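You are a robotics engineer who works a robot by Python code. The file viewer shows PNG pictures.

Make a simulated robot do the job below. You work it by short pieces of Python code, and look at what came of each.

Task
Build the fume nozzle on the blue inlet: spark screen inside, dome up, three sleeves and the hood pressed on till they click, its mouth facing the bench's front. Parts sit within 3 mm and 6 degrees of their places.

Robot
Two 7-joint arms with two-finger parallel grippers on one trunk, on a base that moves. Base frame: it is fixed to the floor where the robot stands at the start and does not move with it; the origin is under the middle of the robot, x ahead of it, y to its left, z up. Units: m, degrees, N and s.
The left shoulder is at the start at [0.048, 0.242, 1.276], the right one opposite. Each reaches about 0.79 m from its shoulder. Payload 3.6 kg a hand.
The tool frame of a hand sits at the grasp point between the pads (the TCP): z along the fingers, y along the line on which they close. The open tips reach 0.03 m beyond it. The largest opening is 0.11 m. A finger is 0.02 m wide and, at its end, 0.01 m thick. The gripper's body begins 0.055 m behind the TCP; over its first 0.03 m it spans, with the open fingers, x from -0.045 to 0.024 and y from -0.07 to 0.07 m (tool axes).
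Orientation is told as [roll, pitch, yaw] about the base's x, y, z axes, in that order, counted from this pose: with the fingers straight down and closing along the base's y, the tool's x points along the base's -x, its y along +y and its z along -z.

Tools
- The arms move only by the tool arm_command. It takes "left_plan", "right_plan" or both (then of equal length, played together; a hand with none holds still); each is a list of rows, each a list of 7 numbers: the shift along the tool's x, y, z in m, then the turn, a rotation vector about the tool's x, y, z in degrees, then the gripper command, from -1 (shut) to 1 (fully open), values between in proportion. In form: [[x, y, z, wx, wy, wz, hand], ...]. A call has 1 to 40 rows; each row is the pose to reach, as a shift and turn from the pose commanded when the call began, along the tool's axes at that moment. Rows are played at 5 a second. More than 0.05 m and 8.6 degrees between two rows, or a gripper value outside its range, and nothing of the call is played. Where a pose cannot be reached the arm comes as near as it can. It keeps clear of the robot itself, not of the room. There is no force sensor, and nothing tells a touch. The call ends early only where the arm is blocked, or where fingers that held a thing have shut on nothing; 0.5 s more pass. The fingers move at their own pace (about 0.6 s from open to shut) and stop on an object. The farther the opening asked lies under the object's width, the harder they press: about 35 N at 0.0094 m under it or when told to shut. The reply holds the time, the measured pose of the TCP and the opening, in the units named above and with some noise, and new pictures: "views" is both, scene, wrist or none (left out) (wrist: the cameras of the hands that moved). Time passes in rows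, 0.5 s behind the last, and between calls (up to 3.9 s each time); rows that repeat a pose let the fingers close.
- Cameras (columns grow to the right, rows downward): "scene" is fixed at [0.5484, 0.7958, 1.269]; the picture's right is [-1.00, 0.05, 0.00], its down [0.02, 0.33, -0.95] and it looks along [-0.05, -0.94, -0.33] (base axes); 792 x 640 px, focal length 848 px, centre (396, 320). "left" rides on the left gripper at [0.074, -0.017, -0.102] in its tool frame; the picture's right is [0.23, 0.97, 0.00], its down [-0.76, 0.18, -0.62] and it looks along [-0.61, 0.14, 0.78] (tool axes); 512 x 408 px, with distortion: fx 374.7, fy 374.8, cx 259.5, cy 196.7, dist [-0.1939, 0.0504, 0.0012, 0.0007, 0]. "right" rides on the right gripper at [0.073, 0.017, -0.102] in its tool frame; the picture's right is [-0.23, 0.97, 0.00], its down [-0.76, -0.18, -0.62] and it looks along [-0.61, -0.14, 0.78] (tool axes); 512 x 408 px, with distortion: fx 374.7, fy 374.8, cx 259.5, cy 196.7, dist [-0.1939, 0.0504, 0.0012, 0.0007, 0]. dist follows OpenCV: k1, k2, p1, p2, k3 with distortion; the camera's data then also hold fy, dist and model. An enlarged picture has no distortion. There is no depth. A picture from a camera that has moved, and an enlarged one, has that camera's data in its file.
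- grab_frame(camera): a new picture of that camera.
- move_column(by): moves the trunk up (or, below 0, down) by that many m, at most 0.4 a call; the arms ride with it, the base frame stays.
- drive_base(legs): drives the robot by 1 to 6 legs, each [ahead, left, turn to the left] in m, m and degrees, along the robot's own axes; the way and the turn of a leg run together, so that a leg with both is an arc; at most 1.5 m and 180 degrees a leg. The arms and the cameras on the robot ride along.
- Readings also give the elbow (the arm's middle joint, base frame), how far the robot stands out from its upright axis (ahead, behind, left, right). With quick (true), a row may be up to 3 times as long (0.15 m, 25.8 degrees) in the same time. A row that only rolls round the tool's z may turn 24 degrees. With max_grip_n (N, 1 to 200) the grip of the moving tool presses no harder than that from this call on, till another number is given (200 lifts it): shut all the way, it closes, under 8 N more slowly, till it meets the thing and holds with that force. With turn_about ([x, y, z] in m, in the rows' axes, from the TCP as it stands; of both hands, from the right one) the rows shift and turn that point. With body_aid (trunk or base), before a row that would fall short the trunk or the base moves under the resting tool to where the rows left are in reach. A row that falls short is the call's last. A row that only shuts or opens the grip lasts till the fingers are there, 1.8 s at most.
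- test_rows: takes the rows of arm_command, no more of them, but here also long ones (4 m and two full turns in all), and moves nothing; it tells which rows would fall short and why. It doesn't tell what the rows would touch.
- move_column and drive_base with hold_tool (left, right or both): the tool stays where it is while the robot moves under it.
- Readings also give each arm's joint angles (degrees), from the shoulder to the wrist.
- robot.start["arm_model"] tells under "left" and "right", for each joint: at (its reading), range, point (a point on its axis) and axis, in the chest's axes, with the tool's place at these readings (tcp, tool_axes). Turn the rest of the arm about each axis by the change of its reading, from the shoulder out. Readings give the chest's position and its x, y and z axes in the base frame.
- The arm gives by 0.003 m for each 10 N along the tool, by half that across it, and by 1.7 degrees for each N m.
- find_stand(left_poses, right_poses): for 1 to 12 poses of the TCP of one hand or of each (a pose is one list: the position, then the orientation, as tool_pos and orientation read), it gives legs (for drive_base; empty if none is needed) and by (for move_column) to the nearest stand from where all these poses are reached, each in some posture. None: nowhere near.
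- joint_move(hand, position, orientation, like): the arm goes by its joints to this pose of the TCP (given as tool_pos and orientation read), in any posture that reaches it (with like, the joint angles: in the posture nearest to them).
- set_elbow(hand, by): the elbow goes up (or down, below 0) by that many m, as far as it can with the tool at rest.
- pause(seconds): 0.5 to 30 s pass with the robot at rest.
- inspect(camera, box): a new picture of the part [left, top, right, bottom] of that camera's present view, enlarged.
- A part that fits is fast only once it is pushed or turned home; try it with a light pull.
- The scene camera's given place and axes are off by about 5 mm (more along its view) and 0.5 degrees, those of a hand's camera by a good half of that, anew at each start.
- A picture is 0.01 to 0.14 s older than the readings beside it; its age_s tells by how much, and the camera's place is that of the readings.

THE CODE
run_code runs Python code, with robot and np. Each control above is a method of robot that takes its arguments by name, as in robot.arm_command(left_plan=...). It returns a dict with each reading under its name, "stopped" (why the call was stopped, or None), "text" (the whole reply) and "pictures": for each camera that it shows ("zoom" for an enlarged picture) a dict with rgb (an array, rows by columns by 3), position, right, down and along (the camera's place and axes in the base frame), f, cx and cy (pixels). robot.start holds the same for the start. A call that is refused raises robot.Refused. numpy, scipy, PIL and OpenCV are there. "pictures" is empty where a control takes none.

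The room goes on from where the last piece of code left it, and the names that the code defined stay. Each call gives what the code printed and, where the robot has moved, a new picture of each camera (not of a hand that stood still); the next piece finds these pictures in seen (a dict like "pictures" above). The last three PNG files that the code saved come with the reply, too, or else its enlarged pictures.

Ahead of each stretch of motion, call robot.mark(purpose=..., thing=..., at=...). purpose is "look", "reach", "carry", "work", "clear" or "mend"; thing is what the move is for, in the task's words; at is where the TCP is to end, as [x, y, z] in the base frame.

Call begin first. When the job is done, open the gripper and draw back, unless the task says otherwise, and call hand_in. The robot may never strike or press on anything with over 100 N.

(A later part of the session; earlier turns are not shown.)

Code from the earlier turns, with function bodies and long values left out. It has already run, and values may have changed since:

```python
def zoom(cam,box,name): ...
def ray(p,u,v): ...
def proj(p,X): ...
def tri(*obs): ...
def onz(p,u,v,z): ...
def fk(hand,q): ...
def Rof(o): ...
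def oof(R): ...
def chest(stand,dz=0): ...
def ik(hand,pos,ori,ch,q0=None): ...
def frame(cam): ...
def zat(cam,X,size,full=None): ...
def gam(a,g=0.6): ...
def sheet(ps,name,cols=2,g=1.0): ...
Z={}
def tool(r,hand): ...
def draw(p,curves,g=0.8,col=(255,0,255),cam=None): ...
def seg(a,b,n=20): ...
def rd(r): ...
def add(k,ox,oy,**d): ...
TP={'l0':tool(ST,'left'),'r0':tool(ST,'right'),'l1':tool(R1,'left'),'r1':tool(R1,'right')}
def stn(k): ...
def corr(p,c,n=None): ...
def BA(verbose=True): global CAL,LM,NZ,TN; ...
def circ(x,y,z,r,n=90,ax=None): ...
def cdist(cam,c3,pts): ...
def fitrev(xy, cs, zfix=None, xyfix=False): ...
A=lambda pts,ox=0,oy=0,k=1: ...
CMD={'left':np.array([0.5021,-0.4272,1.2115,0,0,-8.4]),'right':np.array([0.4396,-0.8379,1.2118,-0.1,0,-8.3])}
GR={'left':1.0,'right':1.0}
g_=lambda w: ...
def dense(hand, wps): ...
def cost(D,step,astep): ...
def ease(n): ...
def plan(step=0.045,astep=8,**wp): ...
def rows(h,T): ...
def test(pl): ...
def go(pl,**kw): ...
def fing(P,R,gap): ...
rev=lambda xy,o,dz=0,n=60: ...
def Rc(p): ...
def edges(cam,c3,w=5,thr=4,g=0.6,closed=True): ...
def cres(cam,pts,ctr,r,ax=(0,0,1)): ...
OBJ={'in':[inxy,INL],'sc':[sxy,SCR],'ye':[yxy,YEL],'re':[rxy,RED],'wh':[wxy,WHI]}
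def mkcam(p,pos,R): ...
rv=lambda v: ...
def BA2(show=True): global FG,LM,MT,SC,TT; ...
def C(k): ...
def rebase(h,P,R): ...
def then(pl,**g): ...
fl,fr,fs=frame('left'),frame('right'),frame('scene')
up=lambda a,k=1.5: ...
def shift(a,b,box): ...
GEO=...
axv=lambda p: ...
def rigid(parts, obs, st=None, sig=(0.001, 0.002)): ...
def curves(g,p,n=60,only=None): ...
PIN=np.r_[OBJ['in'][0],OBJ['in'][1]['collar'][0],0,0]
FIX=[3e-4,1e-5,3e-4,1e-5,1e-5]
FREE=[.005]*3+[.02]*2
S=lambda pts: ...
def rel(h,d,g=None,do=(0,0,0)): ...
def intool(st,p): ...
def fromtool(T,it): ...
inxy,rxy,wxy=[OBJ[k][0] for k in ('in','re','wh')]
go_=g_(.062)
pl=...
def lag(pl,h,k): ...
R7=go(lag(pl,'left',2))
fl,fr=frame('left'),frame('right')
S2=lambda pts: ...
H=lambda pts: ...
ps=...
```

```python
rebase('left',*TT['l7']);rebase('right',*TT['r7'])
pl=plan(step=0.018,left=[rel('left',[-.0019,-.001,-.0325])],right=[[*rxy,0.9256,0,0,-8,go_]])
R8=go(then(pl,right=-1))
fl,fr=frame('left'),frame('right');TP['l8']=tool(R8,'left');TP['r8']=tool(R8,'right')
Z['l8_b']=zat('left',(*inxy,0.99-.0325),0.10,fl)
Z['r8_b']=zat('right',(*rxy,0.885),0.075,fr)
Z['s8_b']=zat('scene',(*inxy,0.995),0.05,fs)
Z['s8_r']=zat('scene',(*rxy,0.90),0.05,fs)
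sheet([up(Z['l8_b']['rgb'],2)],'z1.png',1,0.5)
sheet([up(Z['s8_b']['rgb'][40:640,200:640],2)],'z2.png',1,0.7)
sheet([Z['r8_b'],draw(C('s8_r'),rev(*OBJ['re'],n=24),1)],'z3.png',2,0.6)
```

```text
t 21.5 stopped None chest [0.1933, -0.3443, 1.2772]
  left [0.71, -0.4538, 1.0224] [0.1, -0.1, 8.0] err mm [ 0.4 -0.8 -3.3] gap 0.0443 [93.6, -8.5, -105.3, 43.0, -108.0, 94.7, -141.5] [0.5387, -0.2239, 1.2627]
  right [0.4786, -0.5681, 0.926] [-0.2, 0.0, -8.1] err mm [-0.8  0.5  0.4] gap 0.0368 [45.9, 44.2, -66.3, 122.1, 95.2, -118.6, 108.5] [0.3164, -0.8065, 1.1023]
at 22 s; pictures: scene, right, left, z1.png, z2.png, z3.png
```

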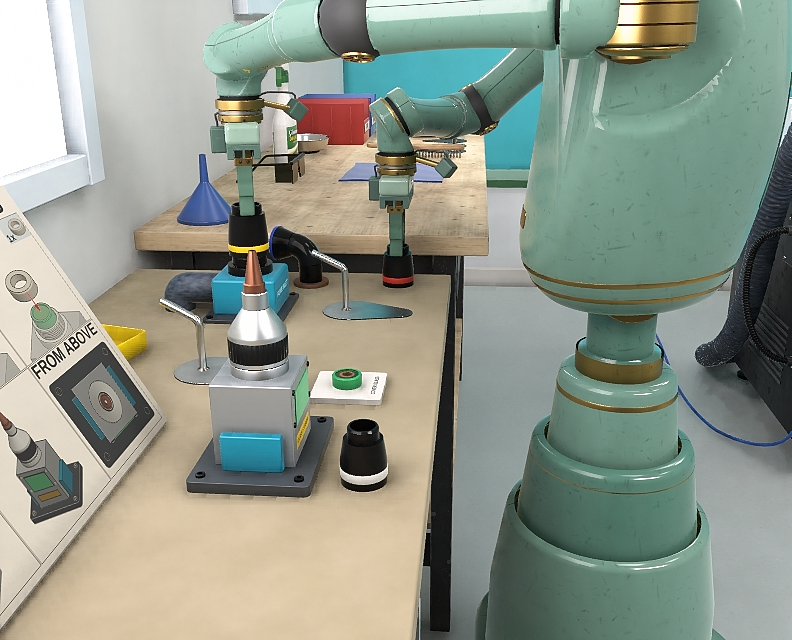

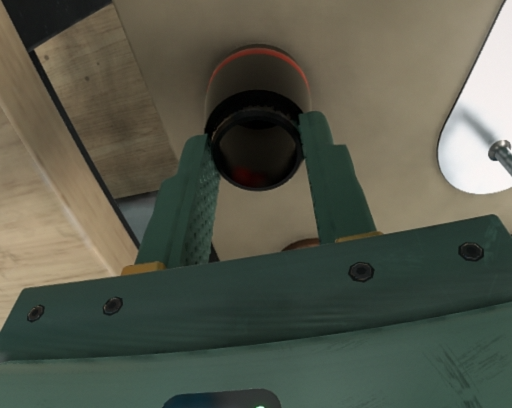

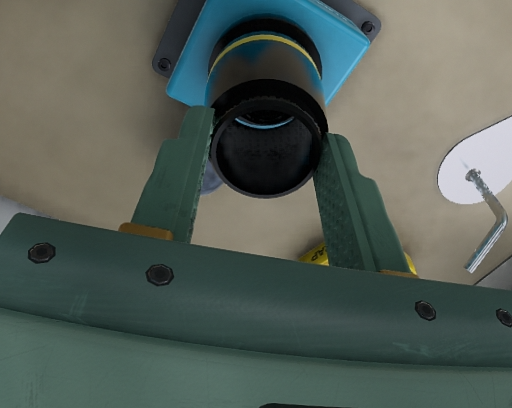

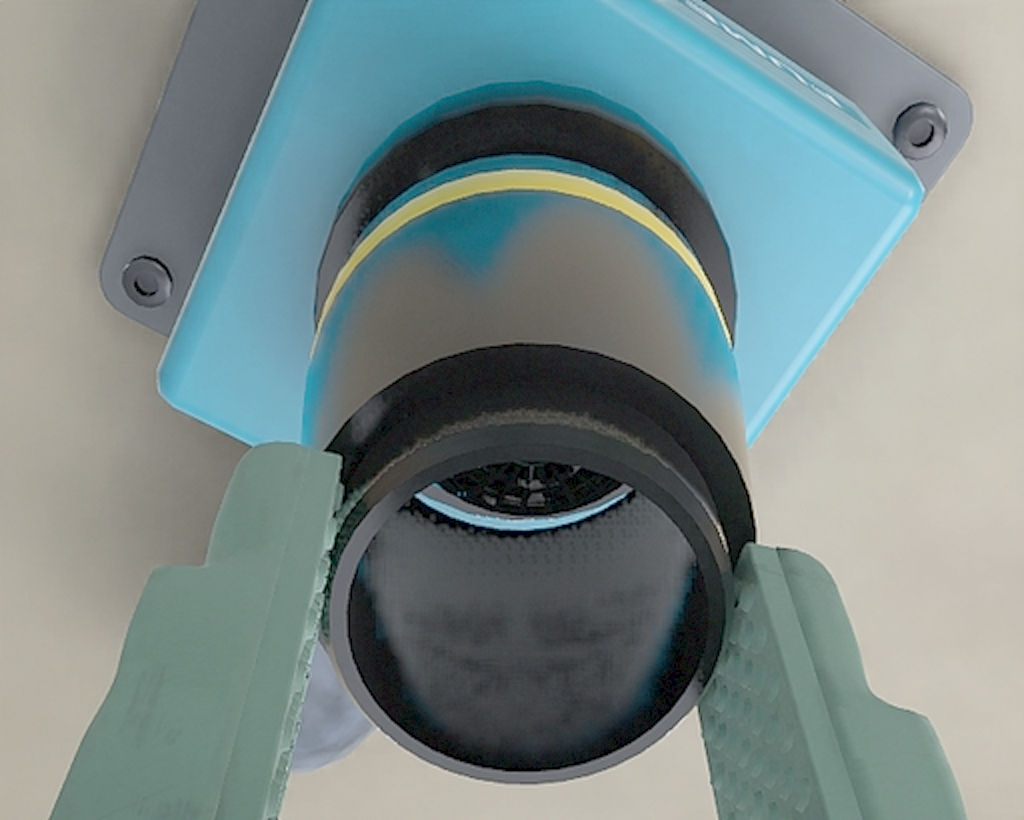

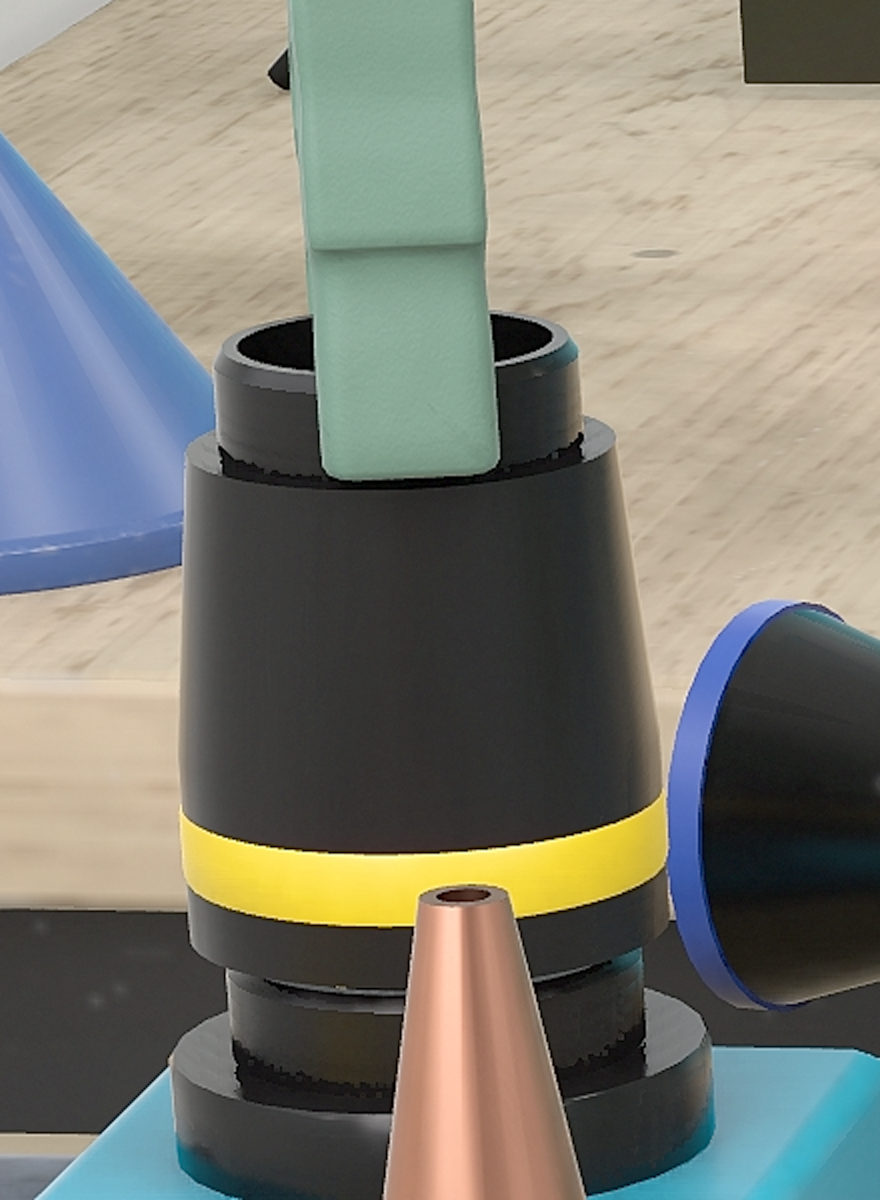

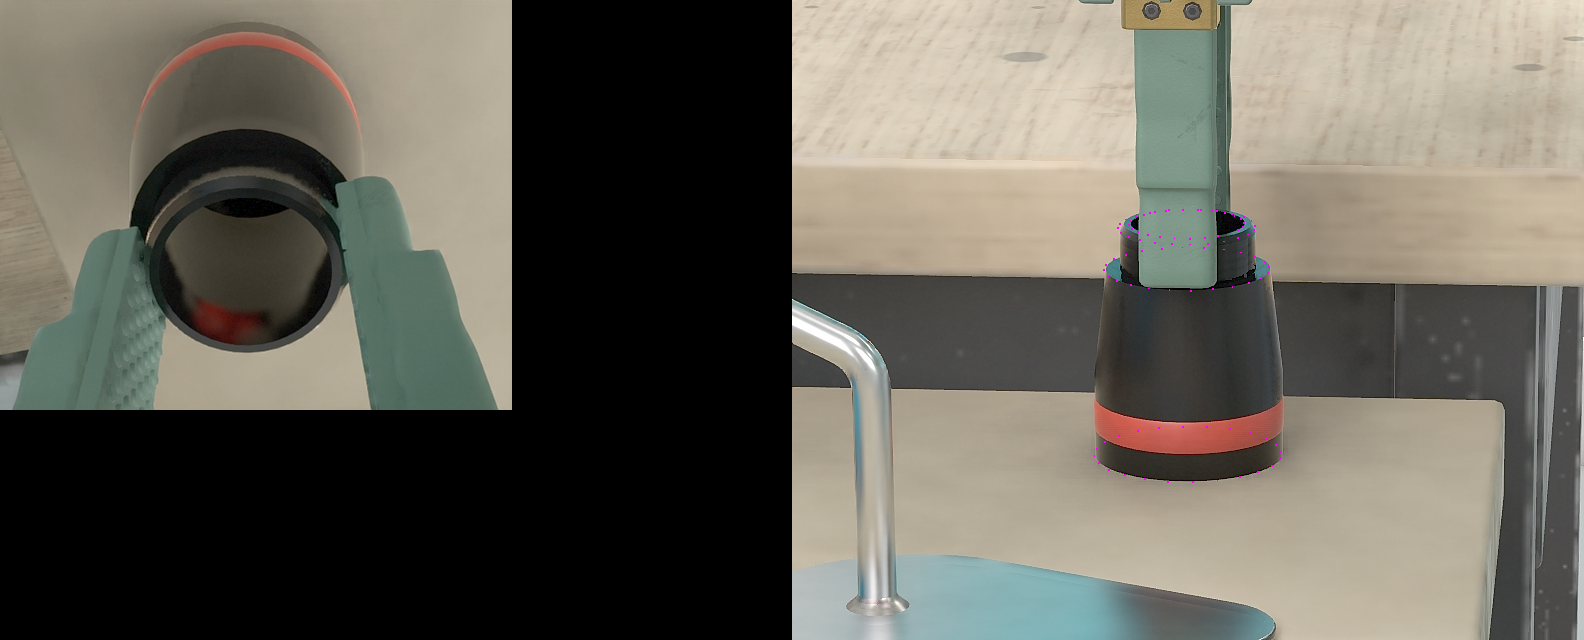

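```python
ps=rigid({'t':('in',PIN,FIX),'h':('ye',[*inxy,.929,0,0],FREE)},[
('t','collar','l8_b',H([(315,300),(737,310),(525,104),(380,170),(670,165)])),
('lm','IC','l8_b',H([(146,284)])),('lm','IB','l8_b',H([(922,132)])),
('t','spig','s8_b',S2([(380,1009)])),('t','collar','s8_b',S2([(168,1062),(712,1038),(360,1110)])),
('h','bore','l8_b',H([(348,612),(711,620),(528,461),(530,771)])),('h','sh','l8_b',H([(528,344),(755,535),(335,443)])),
('h','bandtop','l8_b',H([(526,189)])),('h','bot','l8_b',H([(526,154)])),
('h','bore','s8_b',S2([(236,346),(554,333)])),('h','spig','s8_b',S2([(212,366),(579,351)])),('h','sh','s8_b',S2([(185,455),(617,437),(400,489)])),
('h','bandtop','s8_b',S2([(180,815),(666,793),(400,854)])),('h','bot','s8_b',S2([(191,942),(668,922),(390,988),(260,976),(590,968)]))],'l8')
print('offset',(ps['h'][:3]-ps['t'][:3])*1000)
```

```text
rms 1.01
tool [ 0.71   -0.4537  1.0243] [ 0.1515 -0.071   8.003 ] reading [ 0.71   -0.4538  1.0224]
t [ 0.7111 -0.4522  0.915 ] tilt [-0. -0.] in tool [-0.0012  0.001   0.1093]
h [ 0.7111 -0.4529  0.9296] tilt [-0.31 -0.32] in tool [-0.0012  0.0004  0.0947]
offset [ 0.0458 -0.6775 14.6569]
at 22 s; pictures: none, as the robot has not moved
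```

```python
robot.mark(purpose='work',thing='press the yellow sleeve on till it clicks',at=[0.710,-0.453,1.009])
zc=CMD['left'][2]
R9=go({'left':np.array([rel('left',[.0001,.0006,-d]) for d in (.002,.007,.012,.016,.020,.0227)])})
Z['l9_b']=zat('left',(*inxy,0.99-.0325),0.10,fl)
Z['s9_b']=zat('scene',(*inxy,0.995),0.05,fs)
PY=np.r_[.7110,-.4522,.9149,0,0]
sheet([up(Z['l9_b']['rgb'],2)],'z1.png',1,0.5)
sheet([up(draw(C('s9_b'),curves('ye',PY,24,['bot','bandtop','sh','bore']),1)[40:640,200:640],2)],'z2.png',1,0.7)
```

```text
t 23.0 stopped None chest [0.1916, -0.3432, 1.2779]
  left [0.71, -0.4515, 1.0089] [0.0, -0.2, 8.1] err mm [0.3 0.9 5.9] gap 0.0443 [91.8, -9.1, -105.7, 41.3, -108.1, 93.2, -141.7] [0.5363, -0.2275, 1.2545]
at 23 s; pictures: scene, left, z1.png, z2.png
```

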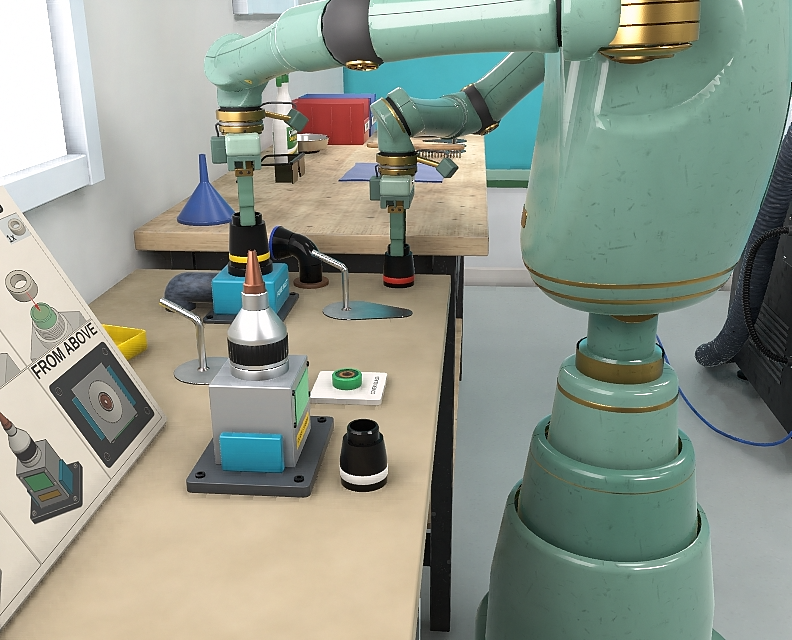

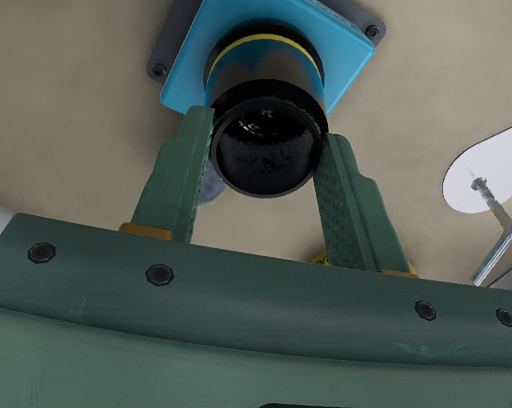

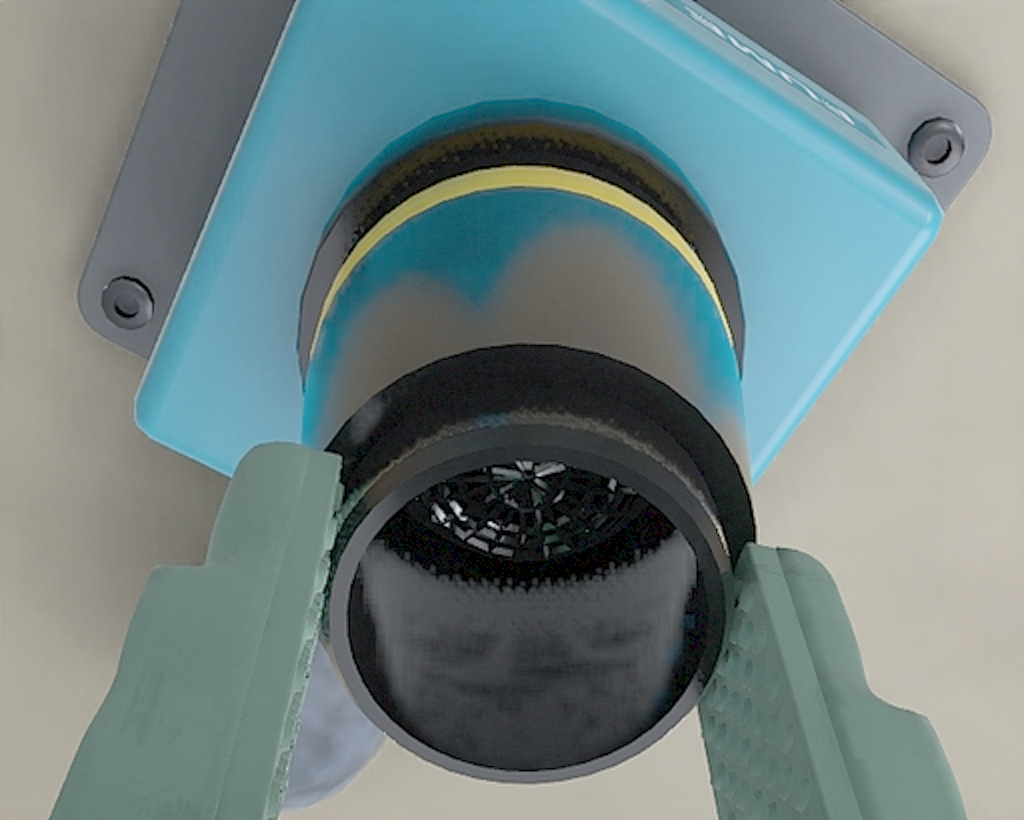

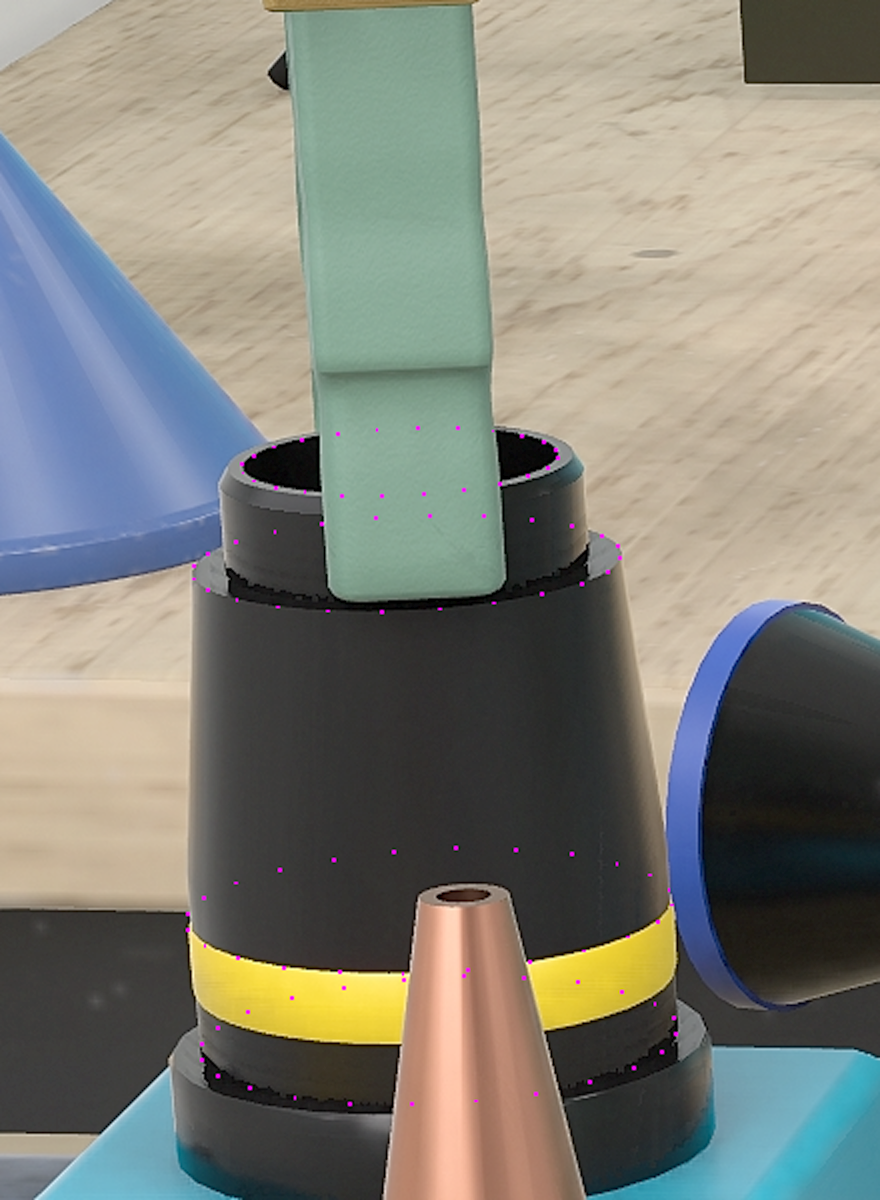

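```python
robot.mark(purpose='work',thing='light pull on the yellow sleeve',at=[0.710,-0.453,1.012])
R10=go({'left':np.array([rel('left',[0,0,d]) for d in (.006,.0112)])})
Z['s10_b']=zat('scene',(*inxy,0.995),0.05,fs)
print('band shift px',shift(Z['s9_b'],Z['s10_b'],(305,490,400,575)),'finger',shift(Z['s9_b'],Z['s10_b'],(362,190,440,260)))
sheet([up(draw(C('s10_b'),curves('ye',PY,24,['bot','bandtop','sh','bore']),1)[40:640,200:640],2)],'z2.png',1,0.7)
```

```text
t 23.8 stopped None chest [0.1951, -0.3441, 1.2764]
  left [0.7101, -0.4515, 1.0089] [0.0, -0.1, 8.1] err mm [ 0.4  0.9 -5.3] gap 0.0443 [92.1, -8.6, -105.7, 42.5, -108.1, 93.2, -141.1] [0.5384, -0.2241, 1.2545]
band shift px [0.28 0.15] finger [-0.25 -0.07]
at 24 s; pictures: scene, z2.png
```

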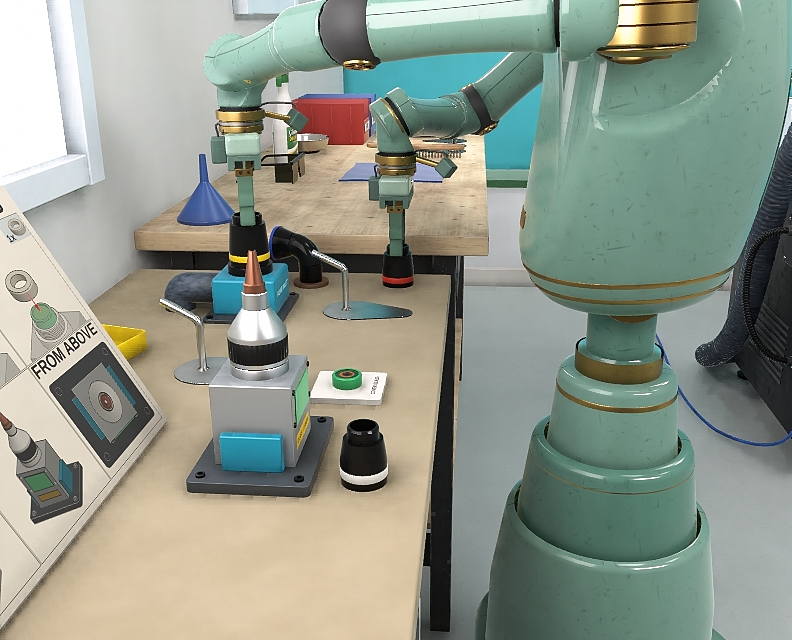

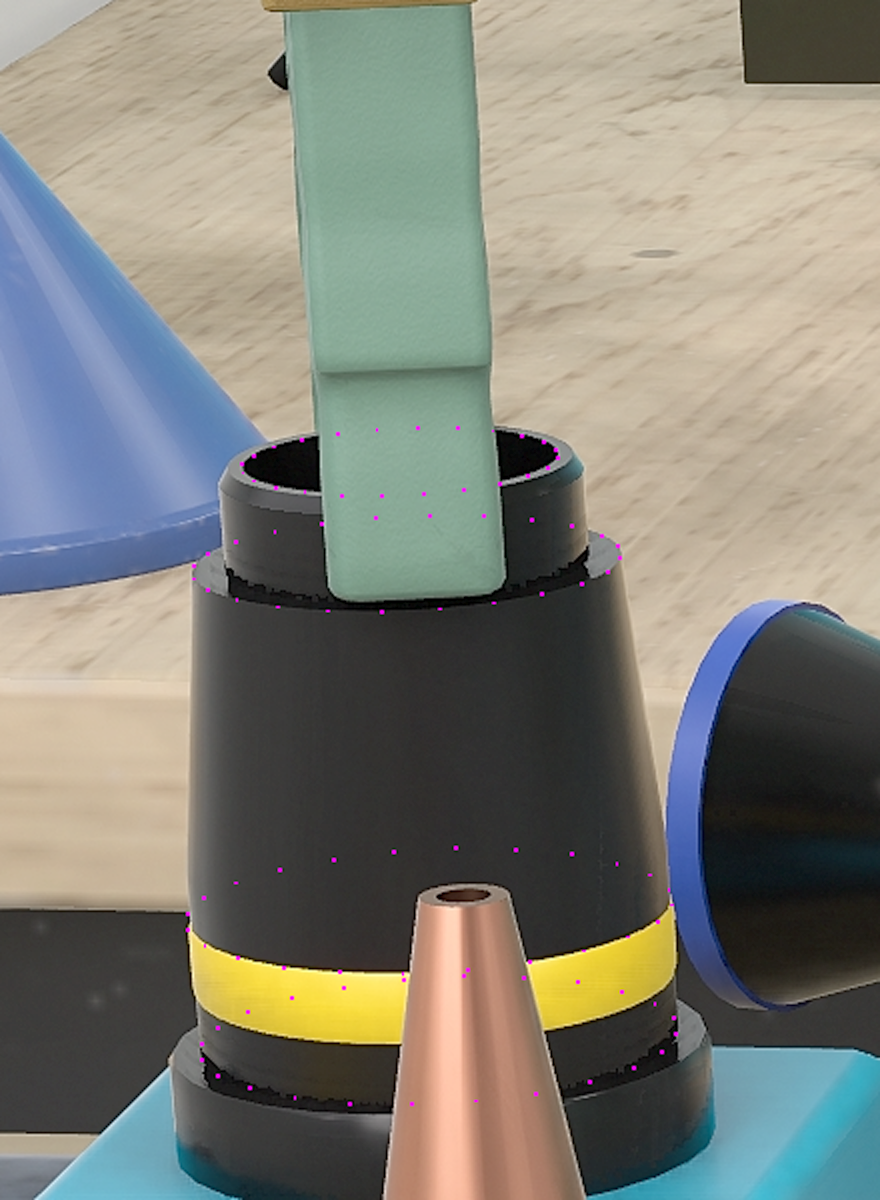

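```python
robot.mark(purpose='clear',thing='yellow sleeve',at=[0.710,-0.452,1.013])
r=go({'left':np.array([rel('left',[0,0,0],g_(.064))])})
rebase('left',CMD['left'][:3]+[.0003,-.0003,-.001],Rof([.05,-.1,8.0]))
gw=g_(.056)
pl=plan(left=[[.71,-.4525,1.11,0,0,8,g_(.064)],[.545,-.17,1.11,0,0,11,gw],[*wxy,1.07,0,0,14,gw],[*wxy,0.947,0,0,14,gw]],
        right=[[*rxy,1.10,0,0,-8,-1],[.56,-.53,1.16,0,0,-4,-1],[.7105,-.4522,1.16,0,0,0,-1],[.7105,-.4522,1.083,0,0,0,-1]])
pl=lag(pl,'right',1)
print(np.c_[pl['right'][:,:3],pl['left'][:,:3],np.linalg.norm(pl['right'][:,:2]-pl['left'][:,:2],axis=1)]);test(pl)
```

```text
t 24.6 stopped None chest [0.1947, -0.3441, 1.2768]
  left [0.7114, -0.4514, 1.0135] [0.0, -0.1, 8.1] err mm [ 1.7  1.  -0.7] gap 0.0637 [92.4, -8.8, -105.7, 42.0, -107.9, 93.6, -141.5] [0.5393, -0.2258, 1.2575]
[[ 0.4794 -0.5686  0.9256  0.7093 -0.4514  1.0308  0.258 ]
 [ 0.4794 -0.5686  0.9377  0.7024 -0.4396  1.0631  0.2576]
 [ 0.4798 -0.5684  0.9618  0.6852 -0.41    1.0903  0.2593]
 [ 0.4811 -0.5678  0.992   0.664  -0.3738  1.1038  0.2666]
 [ 0.4835 -0.5667  1.0221  0.6419 -0.3359  1.1092  0.2799]
 [ 0.4873 -0.5648  1.052   0.6198 -0.2977  1.11    0.2981]
 [ 0.4935 -0.5619  1.0814  0.5993 -0.2586  1.1093  0.3212]
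 [ 0.5037 -0.557   1.1094  0.5814 -0.2182  1.1077  0.3476]
 [ 0.5218 -0.5483  1.1315  0.5665 -0.1767  1.1051  0.3743]
 [ 0.546  -0.5364  1.1449  0.5553 -0.1341  1.1014  0.4024]
 [ 0.572  -0.5235  1.1533  0.5483 -0.0908  1.0964  0.4333]
 [ 0.5986 -0.51    1.158   0.5461 -0.0472  1.0899  0.4657]
 [ 0.6254 -0.4962  1.1599  0.5465 -0.0047  1.0783  0.4978]
 [ 0.6522 -0.4824  1.1589  0.5468  0.0329  1.0555  0.5259]
 [ 0.678  -0.469   1.151   0.5471  0.0596  1.0206  0.5445]
 [ 0.6986 -0.4584  1.1321  0.5472  0.0684  0.9936  0.5481]
 [ 0.708  -0.4535  1.1087  0.5472  0.0728  0.9721  0.5503]
 [ 0.7102 -0.4523  1.0916  0.5472  0.0743  0.9565  0.5513]
 [ 0.7105 -0.4522  1.083   0.5472  0.0746  0.947   0.5515]]
every row is in reach
at 25 s; pictures: scene, left
```

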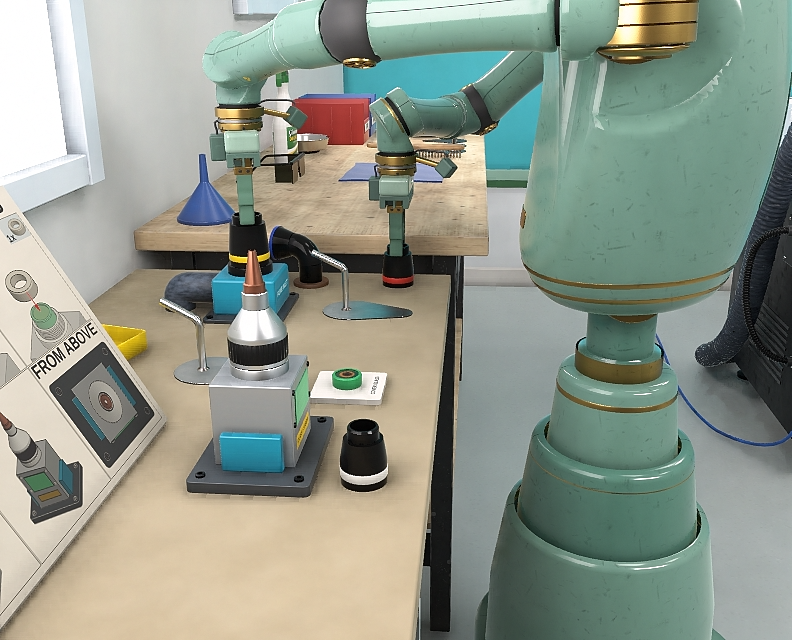

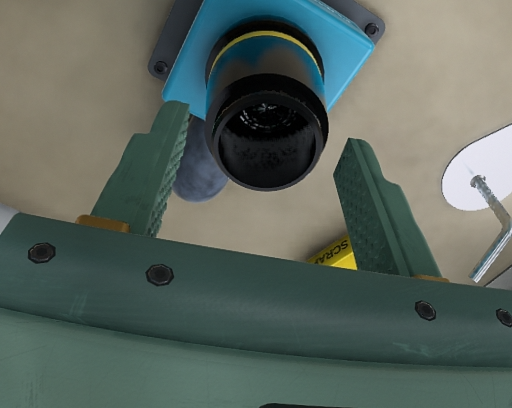

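```python
robot.mark(purpose='carry',thing='red sleeve onto the yellow sleeve (left hand on to the white sleeve)',at=[0.7105,-0.4522,1.083])
R11=go(pl)
fl,fr=frame('left'),frame('right');TP['l11']=tool(R11,'left');TP['r11']=tool(R11,'right')
Z['r11_b']=zat('right',(*inxy,1.02),0.10,fr)
Z['l11_b']=zat('left',(*wxy,0.885),0.07,fl)
Z['s11_b']=zat('scene',(*inxy,1.025),0.05,fs)
sheet([up(draw(C('r11_b'),curves('ye',PY,24,['sh','bandtop'])+[LM['ID'],LM['IC']],1),2)],'z1.png',1,0.5)
sheet([up(draw(C('s11_b'),curves('ye',PY,24,['sh']),1)[40:640,200:640],2)],'z2.png',1,0.7)
sheet([up(draw(C('l11_b'),rev(*OBJ['wh'],n=24),1),2)],'z3.png',1,0.5)
```

```text
t 28.8 stopped None chest [0.1948, -0.3436, 1.2761]
  right [0.7112, -0.4521, 1.0837] [-0.2, 0.0, 0.3] err mm [0.7 0.1 0.7] gap 0.0368 [81.5, 3.4, -64.6, 60.1, 113.4, -131.1, 89.8] [0.4807, -0.6237, 1.2156]
  left [0.5479, 0.0742, 0.9461] [0.2, 0.4, 13.8] err mm [ 0.7 -0.4 -0.9] gap 0.0578 [100.9, 90.2, -123.5, 113.7, -123.3, 77.5, -153.8] [0.3167, 0.1961, 1.264]
at 29 s; pictures: scene, right, left, z1.png, z2.png, z3.png
```

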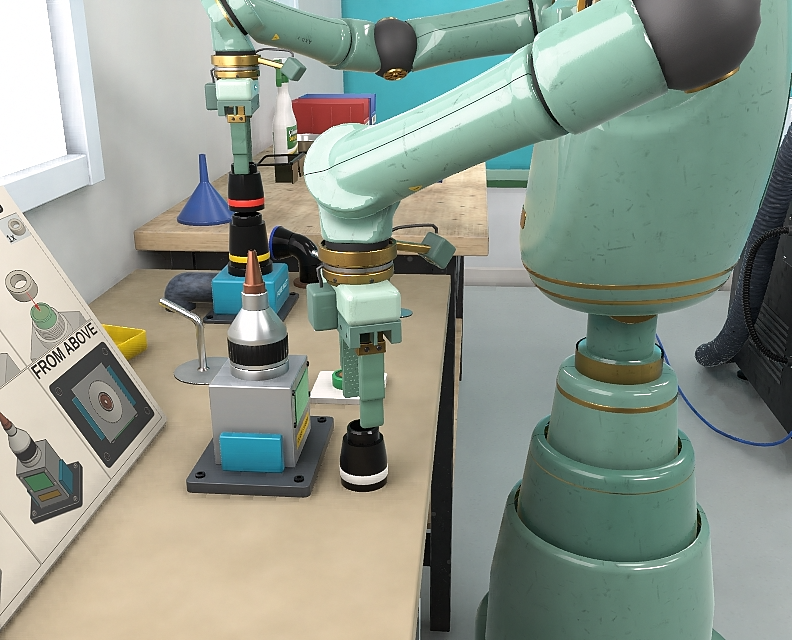

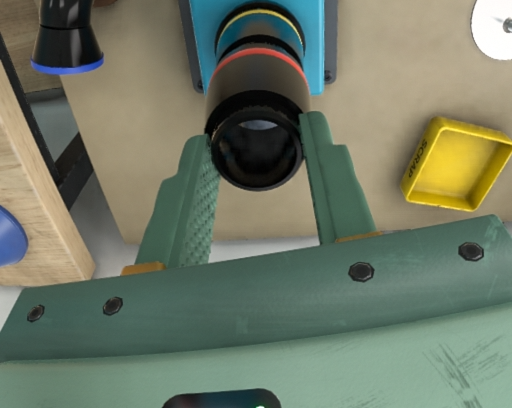

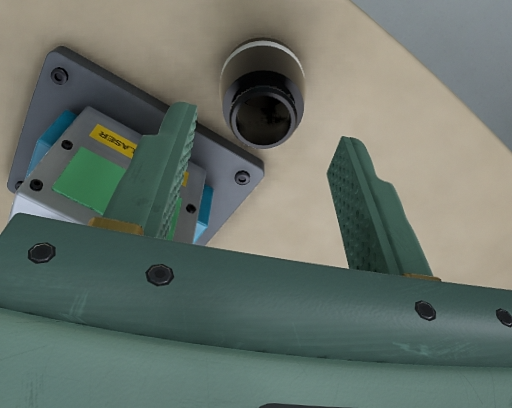

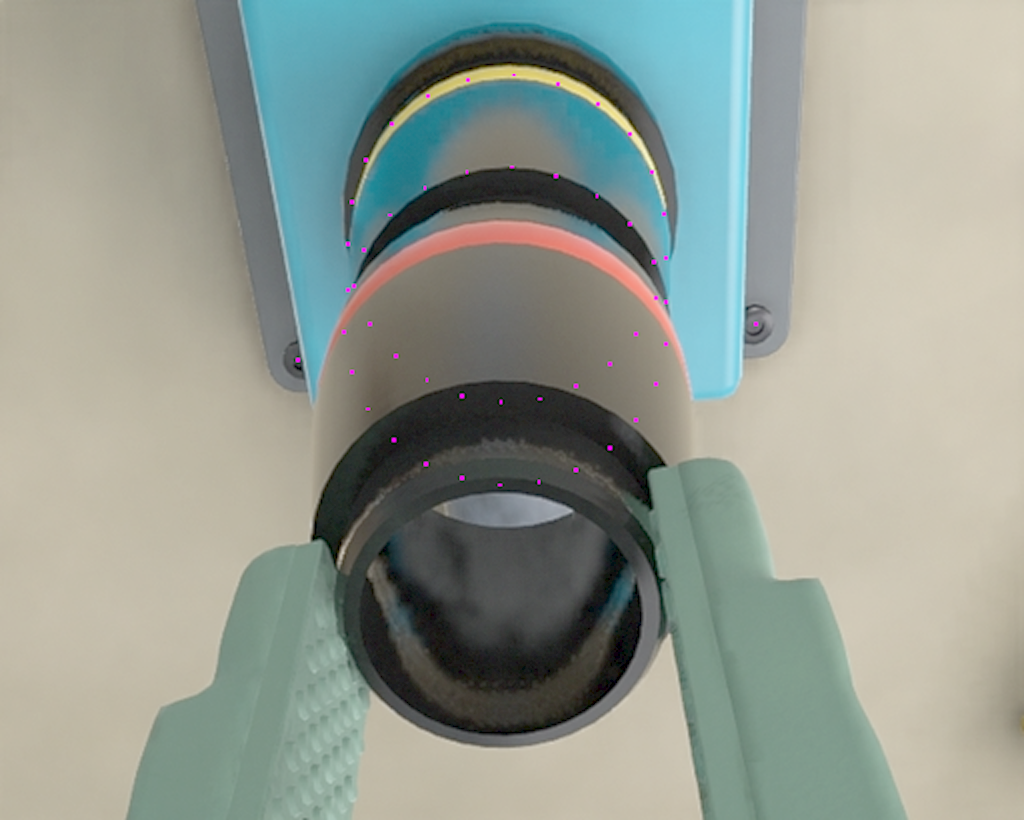

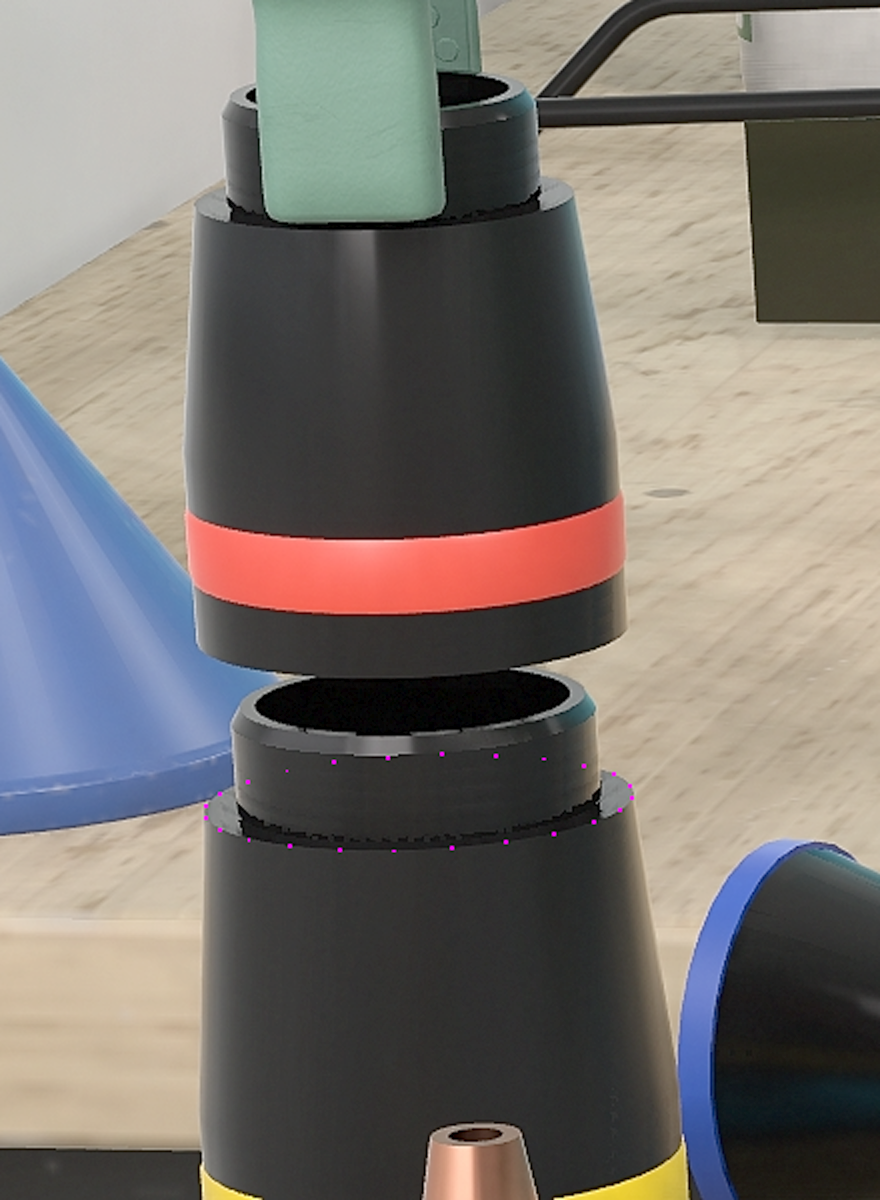

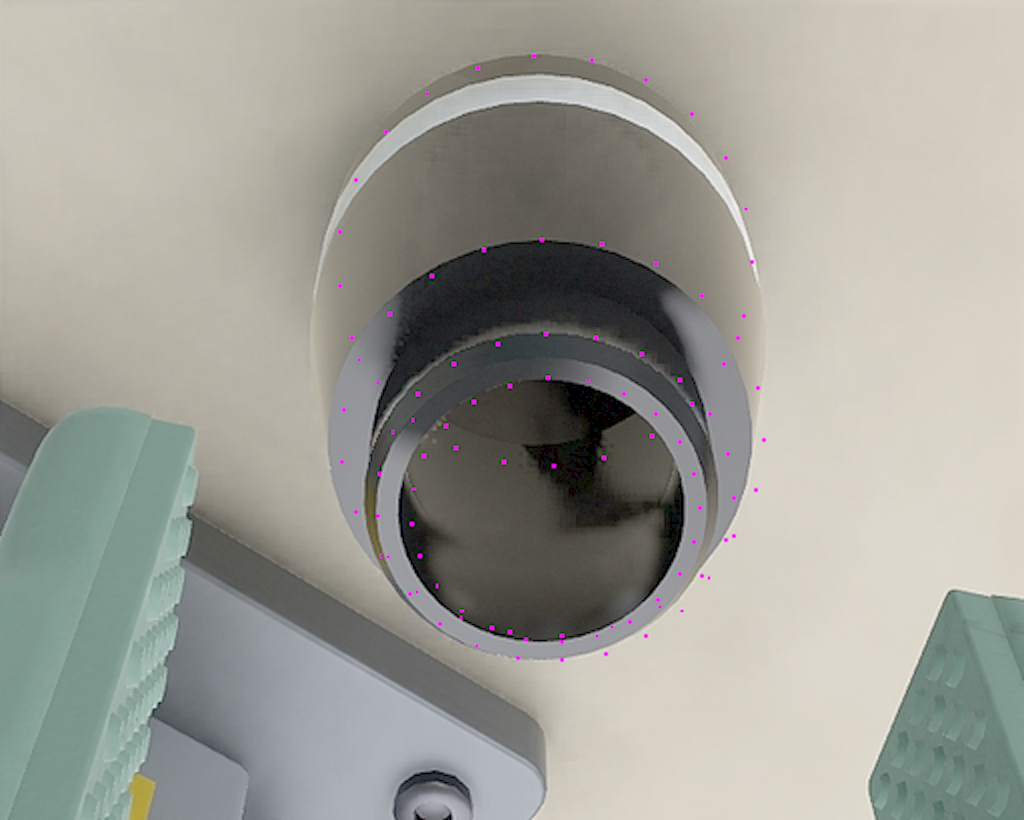

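```python
ps=rigid({'t':('ye',PY,FIX),'i':('in',PY,FIX),'h':('re',[*inxy,.998,0,0],FREE)},[
('i','collar','r11_b',H([(344,205),(678,205)])),('t','bandtop','r11_b',H([(512,79),(400,122),(622,122)])),('t','sh','r11_b',H([(512,168),(400,211),(620,211),(362,265),(660,262)])),
('lm','ID','r11_b',H([(754,325)])),
('t','spig','s11_b',S2([(230,725),(597,710),(400,754)])),('t','bore','s11_b',S2([(254,706),(572,692),(400,736)])),('t','sh','s11_b',S2([(204,813),(635,793),(400,851)])),
('h','bore','r11_b',H([(360,612),(642,612),(502,492),(500,734)])),('h','sh','r11_b',H([(503,380),(313,535),(380,424),(630,425)])),
('h','bandtop','r11_b',H([(507,241),(400,274),(615,276)])),('h','bot','r11_b',H([(507,202)])),
('h','bore','s11_b',S2([(245,96),(510,88)])),('h','spig','s11_b',S2([(221,115),(536,103)])),('h','sh','s11_b',S2([(195,206),(575,193),(380,231)])),
('h','bandtop','s11_b',S2([(185,511),(622,493),(390,539)])),('h','bot','s11_b',S2([(197,644),(627,625),(400,677),(260,668),(560,659)]))],'r11')
print('offset',(ps['h'][:3]-ps['t'][:3]-[0,0,GEO['ye']['sh'][0]])*1000)
pr=rigid({'t':('wh',[*wxy,.8397,0,0],[1e-5]*5)},[
('t','bore','l11_b',H([(398,512),(684,512),(540,379),(541,642)])),('t','sh','l11_b',H([(328,440),(752,440),(540,240),(400,292),(680,290)])),('t','bot','l11_b',H([(538,54)]))],'l11')
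```

```text
rms 0.69
tool [ 0.7105 -0.4528  1.0854] [-0.1621  0.0351  0.3299] reading [ 0.7112 -0.4521  1.0837]
t [ 0.7109 -0.4522  0.915 ] tilt [-0.  0.] in tool [-0.0005  0.0011  0.1705]
i [ 0.711  -0.4522  0.9149] tilt [-0. -0.] in tool [-0.0006  0.0011  0.1705]
h [ 0.7105 -0.4527  0.9982] tilt [-0.15 -0.23] in tool [-0.0001  0.0004  0.0872]
offset [-0.4177 -0.4704 21.3911]
rms 0.5
tool [0.5472 0.0752 0.9462] [ 0.2151  0.3592 13.8   ] reading [0.5479 0.0742 0.9461]
t [0.5472 0.0746 0.8397] tilt [0. 0.] in tool [-0.0005 -0.001   0.1065]
at 29 s; pictures: none, as the robot has not moved
```

```python
rebase('left',*TT['l11']);rebase('right',*TT['r11'])
robot.mark(purpose='work',thing='press the red sleeve on till it clicks',at=[0.711,-0.452,1.064])
R12=go({'right':np.array([rel('right',[.0005,.0005,-d]) for d in (.004,.010,.016,.021,.0255,.0285)])})
Z['s12_b']=zat('scene',(*inxy,1.025),0.05,fs)
PR=PY+[0,0,GEO['ye']['sh'][0],0,0]
sheet([up(draw(C('s12_b'),curves('re',PR,24,['bot','bandtop','sh','bore']),1)[40:640,200:640],2)],'z2.png',1,0.7)
```

```text
t 30.3 stopped None chest [0.1919, -0.3426, 1.2769]
  right [0.7105, -0.4508, 1.0625] [-0.2, -0.2, 0.3] err mm [-0.5  1.5  5.6] gap 0.0368 [78.4, 2.6, -62.9, 59.5, 108.4, -129.4, 87.5] [0.4806, -0.6225, 1.1997]
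at 30 s; pictures: scene, right, z2.png
```

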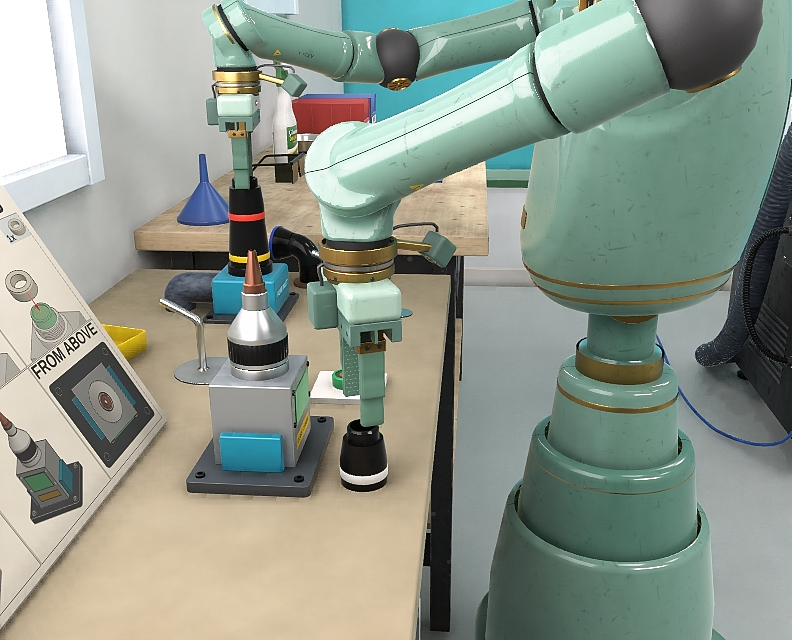

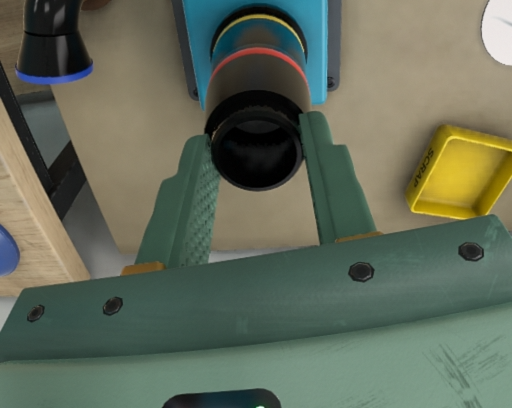

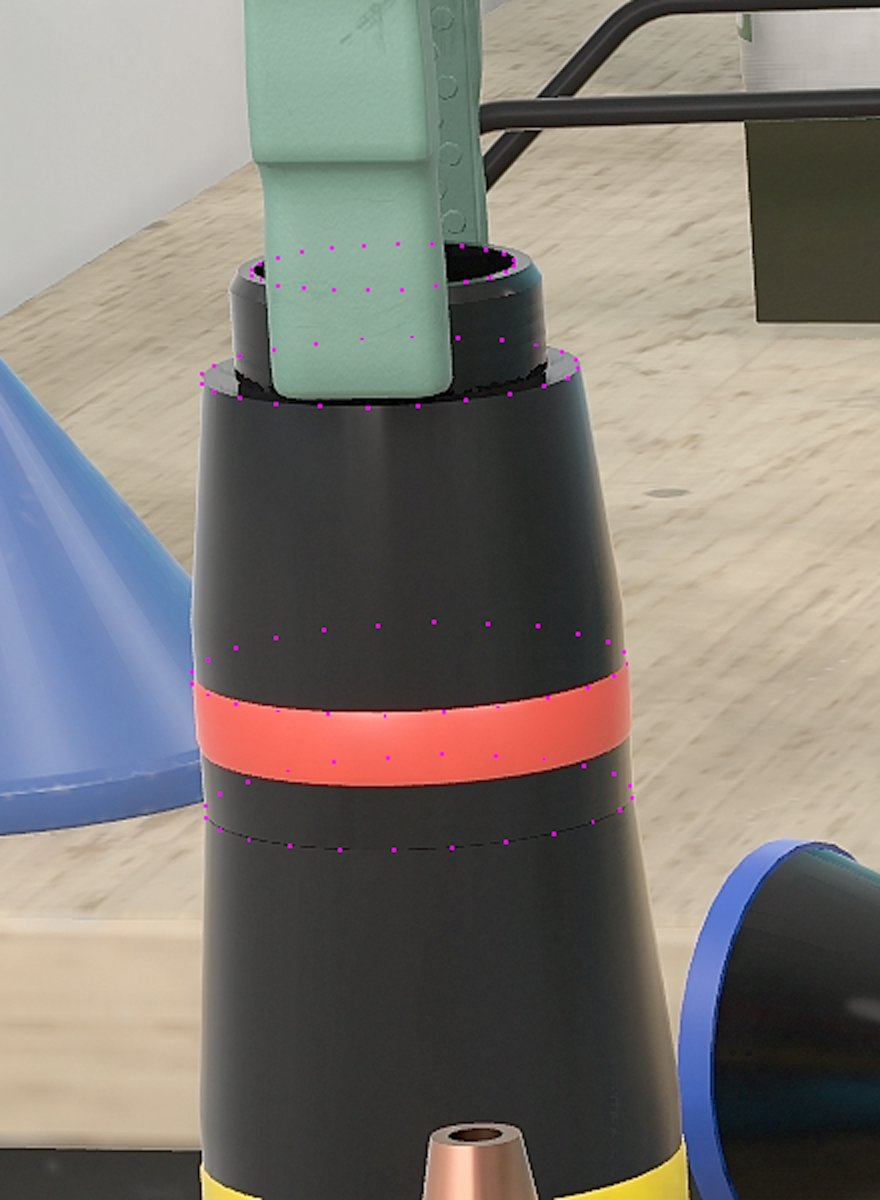

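```python
robot.mark(purpose='work',thing='light pull on the red sleeve',at=[0.711,-0.452,1.067])
R13=go({'right':np.array([rel('right',[0,0,d]) for d in (.006,.011)])})
Z['s13_b']=zat('scene',(*inxy,1.025),0.05,fs)
print('band shift px',shift(Z['s12_b'],Z['s13_b'],(310,360,500,470)),'finger',shift(Z['s12_b'],Z['s13_b'],(335,90,410,160)))
fr=frame('right');TP['r13']=tool(R13,'right')
Z['r13_hood']=zat('right',onz(fr,60,52,0.92),0.07,fr)
sheet([up(draw(C('s13_b'),curves('re',PR,24,['bot','bandtop','sh','bore']),1)[40:640,200:640],1.3)],'z1.png',1,0.7)
sheet([Z[k] for k in ('r13_hood','r4_hood','r1_hood','r0_hood','l1_hood')],'z2.png',3,0.7)
sheet([Z['s_hood']],'z3.png',1,0.7)
```

```text
t 31.0 stopped None chest [0.1961, -0.3433, 1.2767]
  right [0.7107, -0.4509, 1.0625] [-0.2, 0.0, 0.3] err mm [-0.3  1.4 -5.4] gap 0.0368 [78.6, 2.9, -63.2, 60.0, 109.2, -129.8, 88.2] [0.4806, -0.6175, 1.1991]
band shift px [-3.78 -0.07] finger [-0.04 -0.15]
at 31 s; pictures: scene, z1.png, z2.png, z3.png
```

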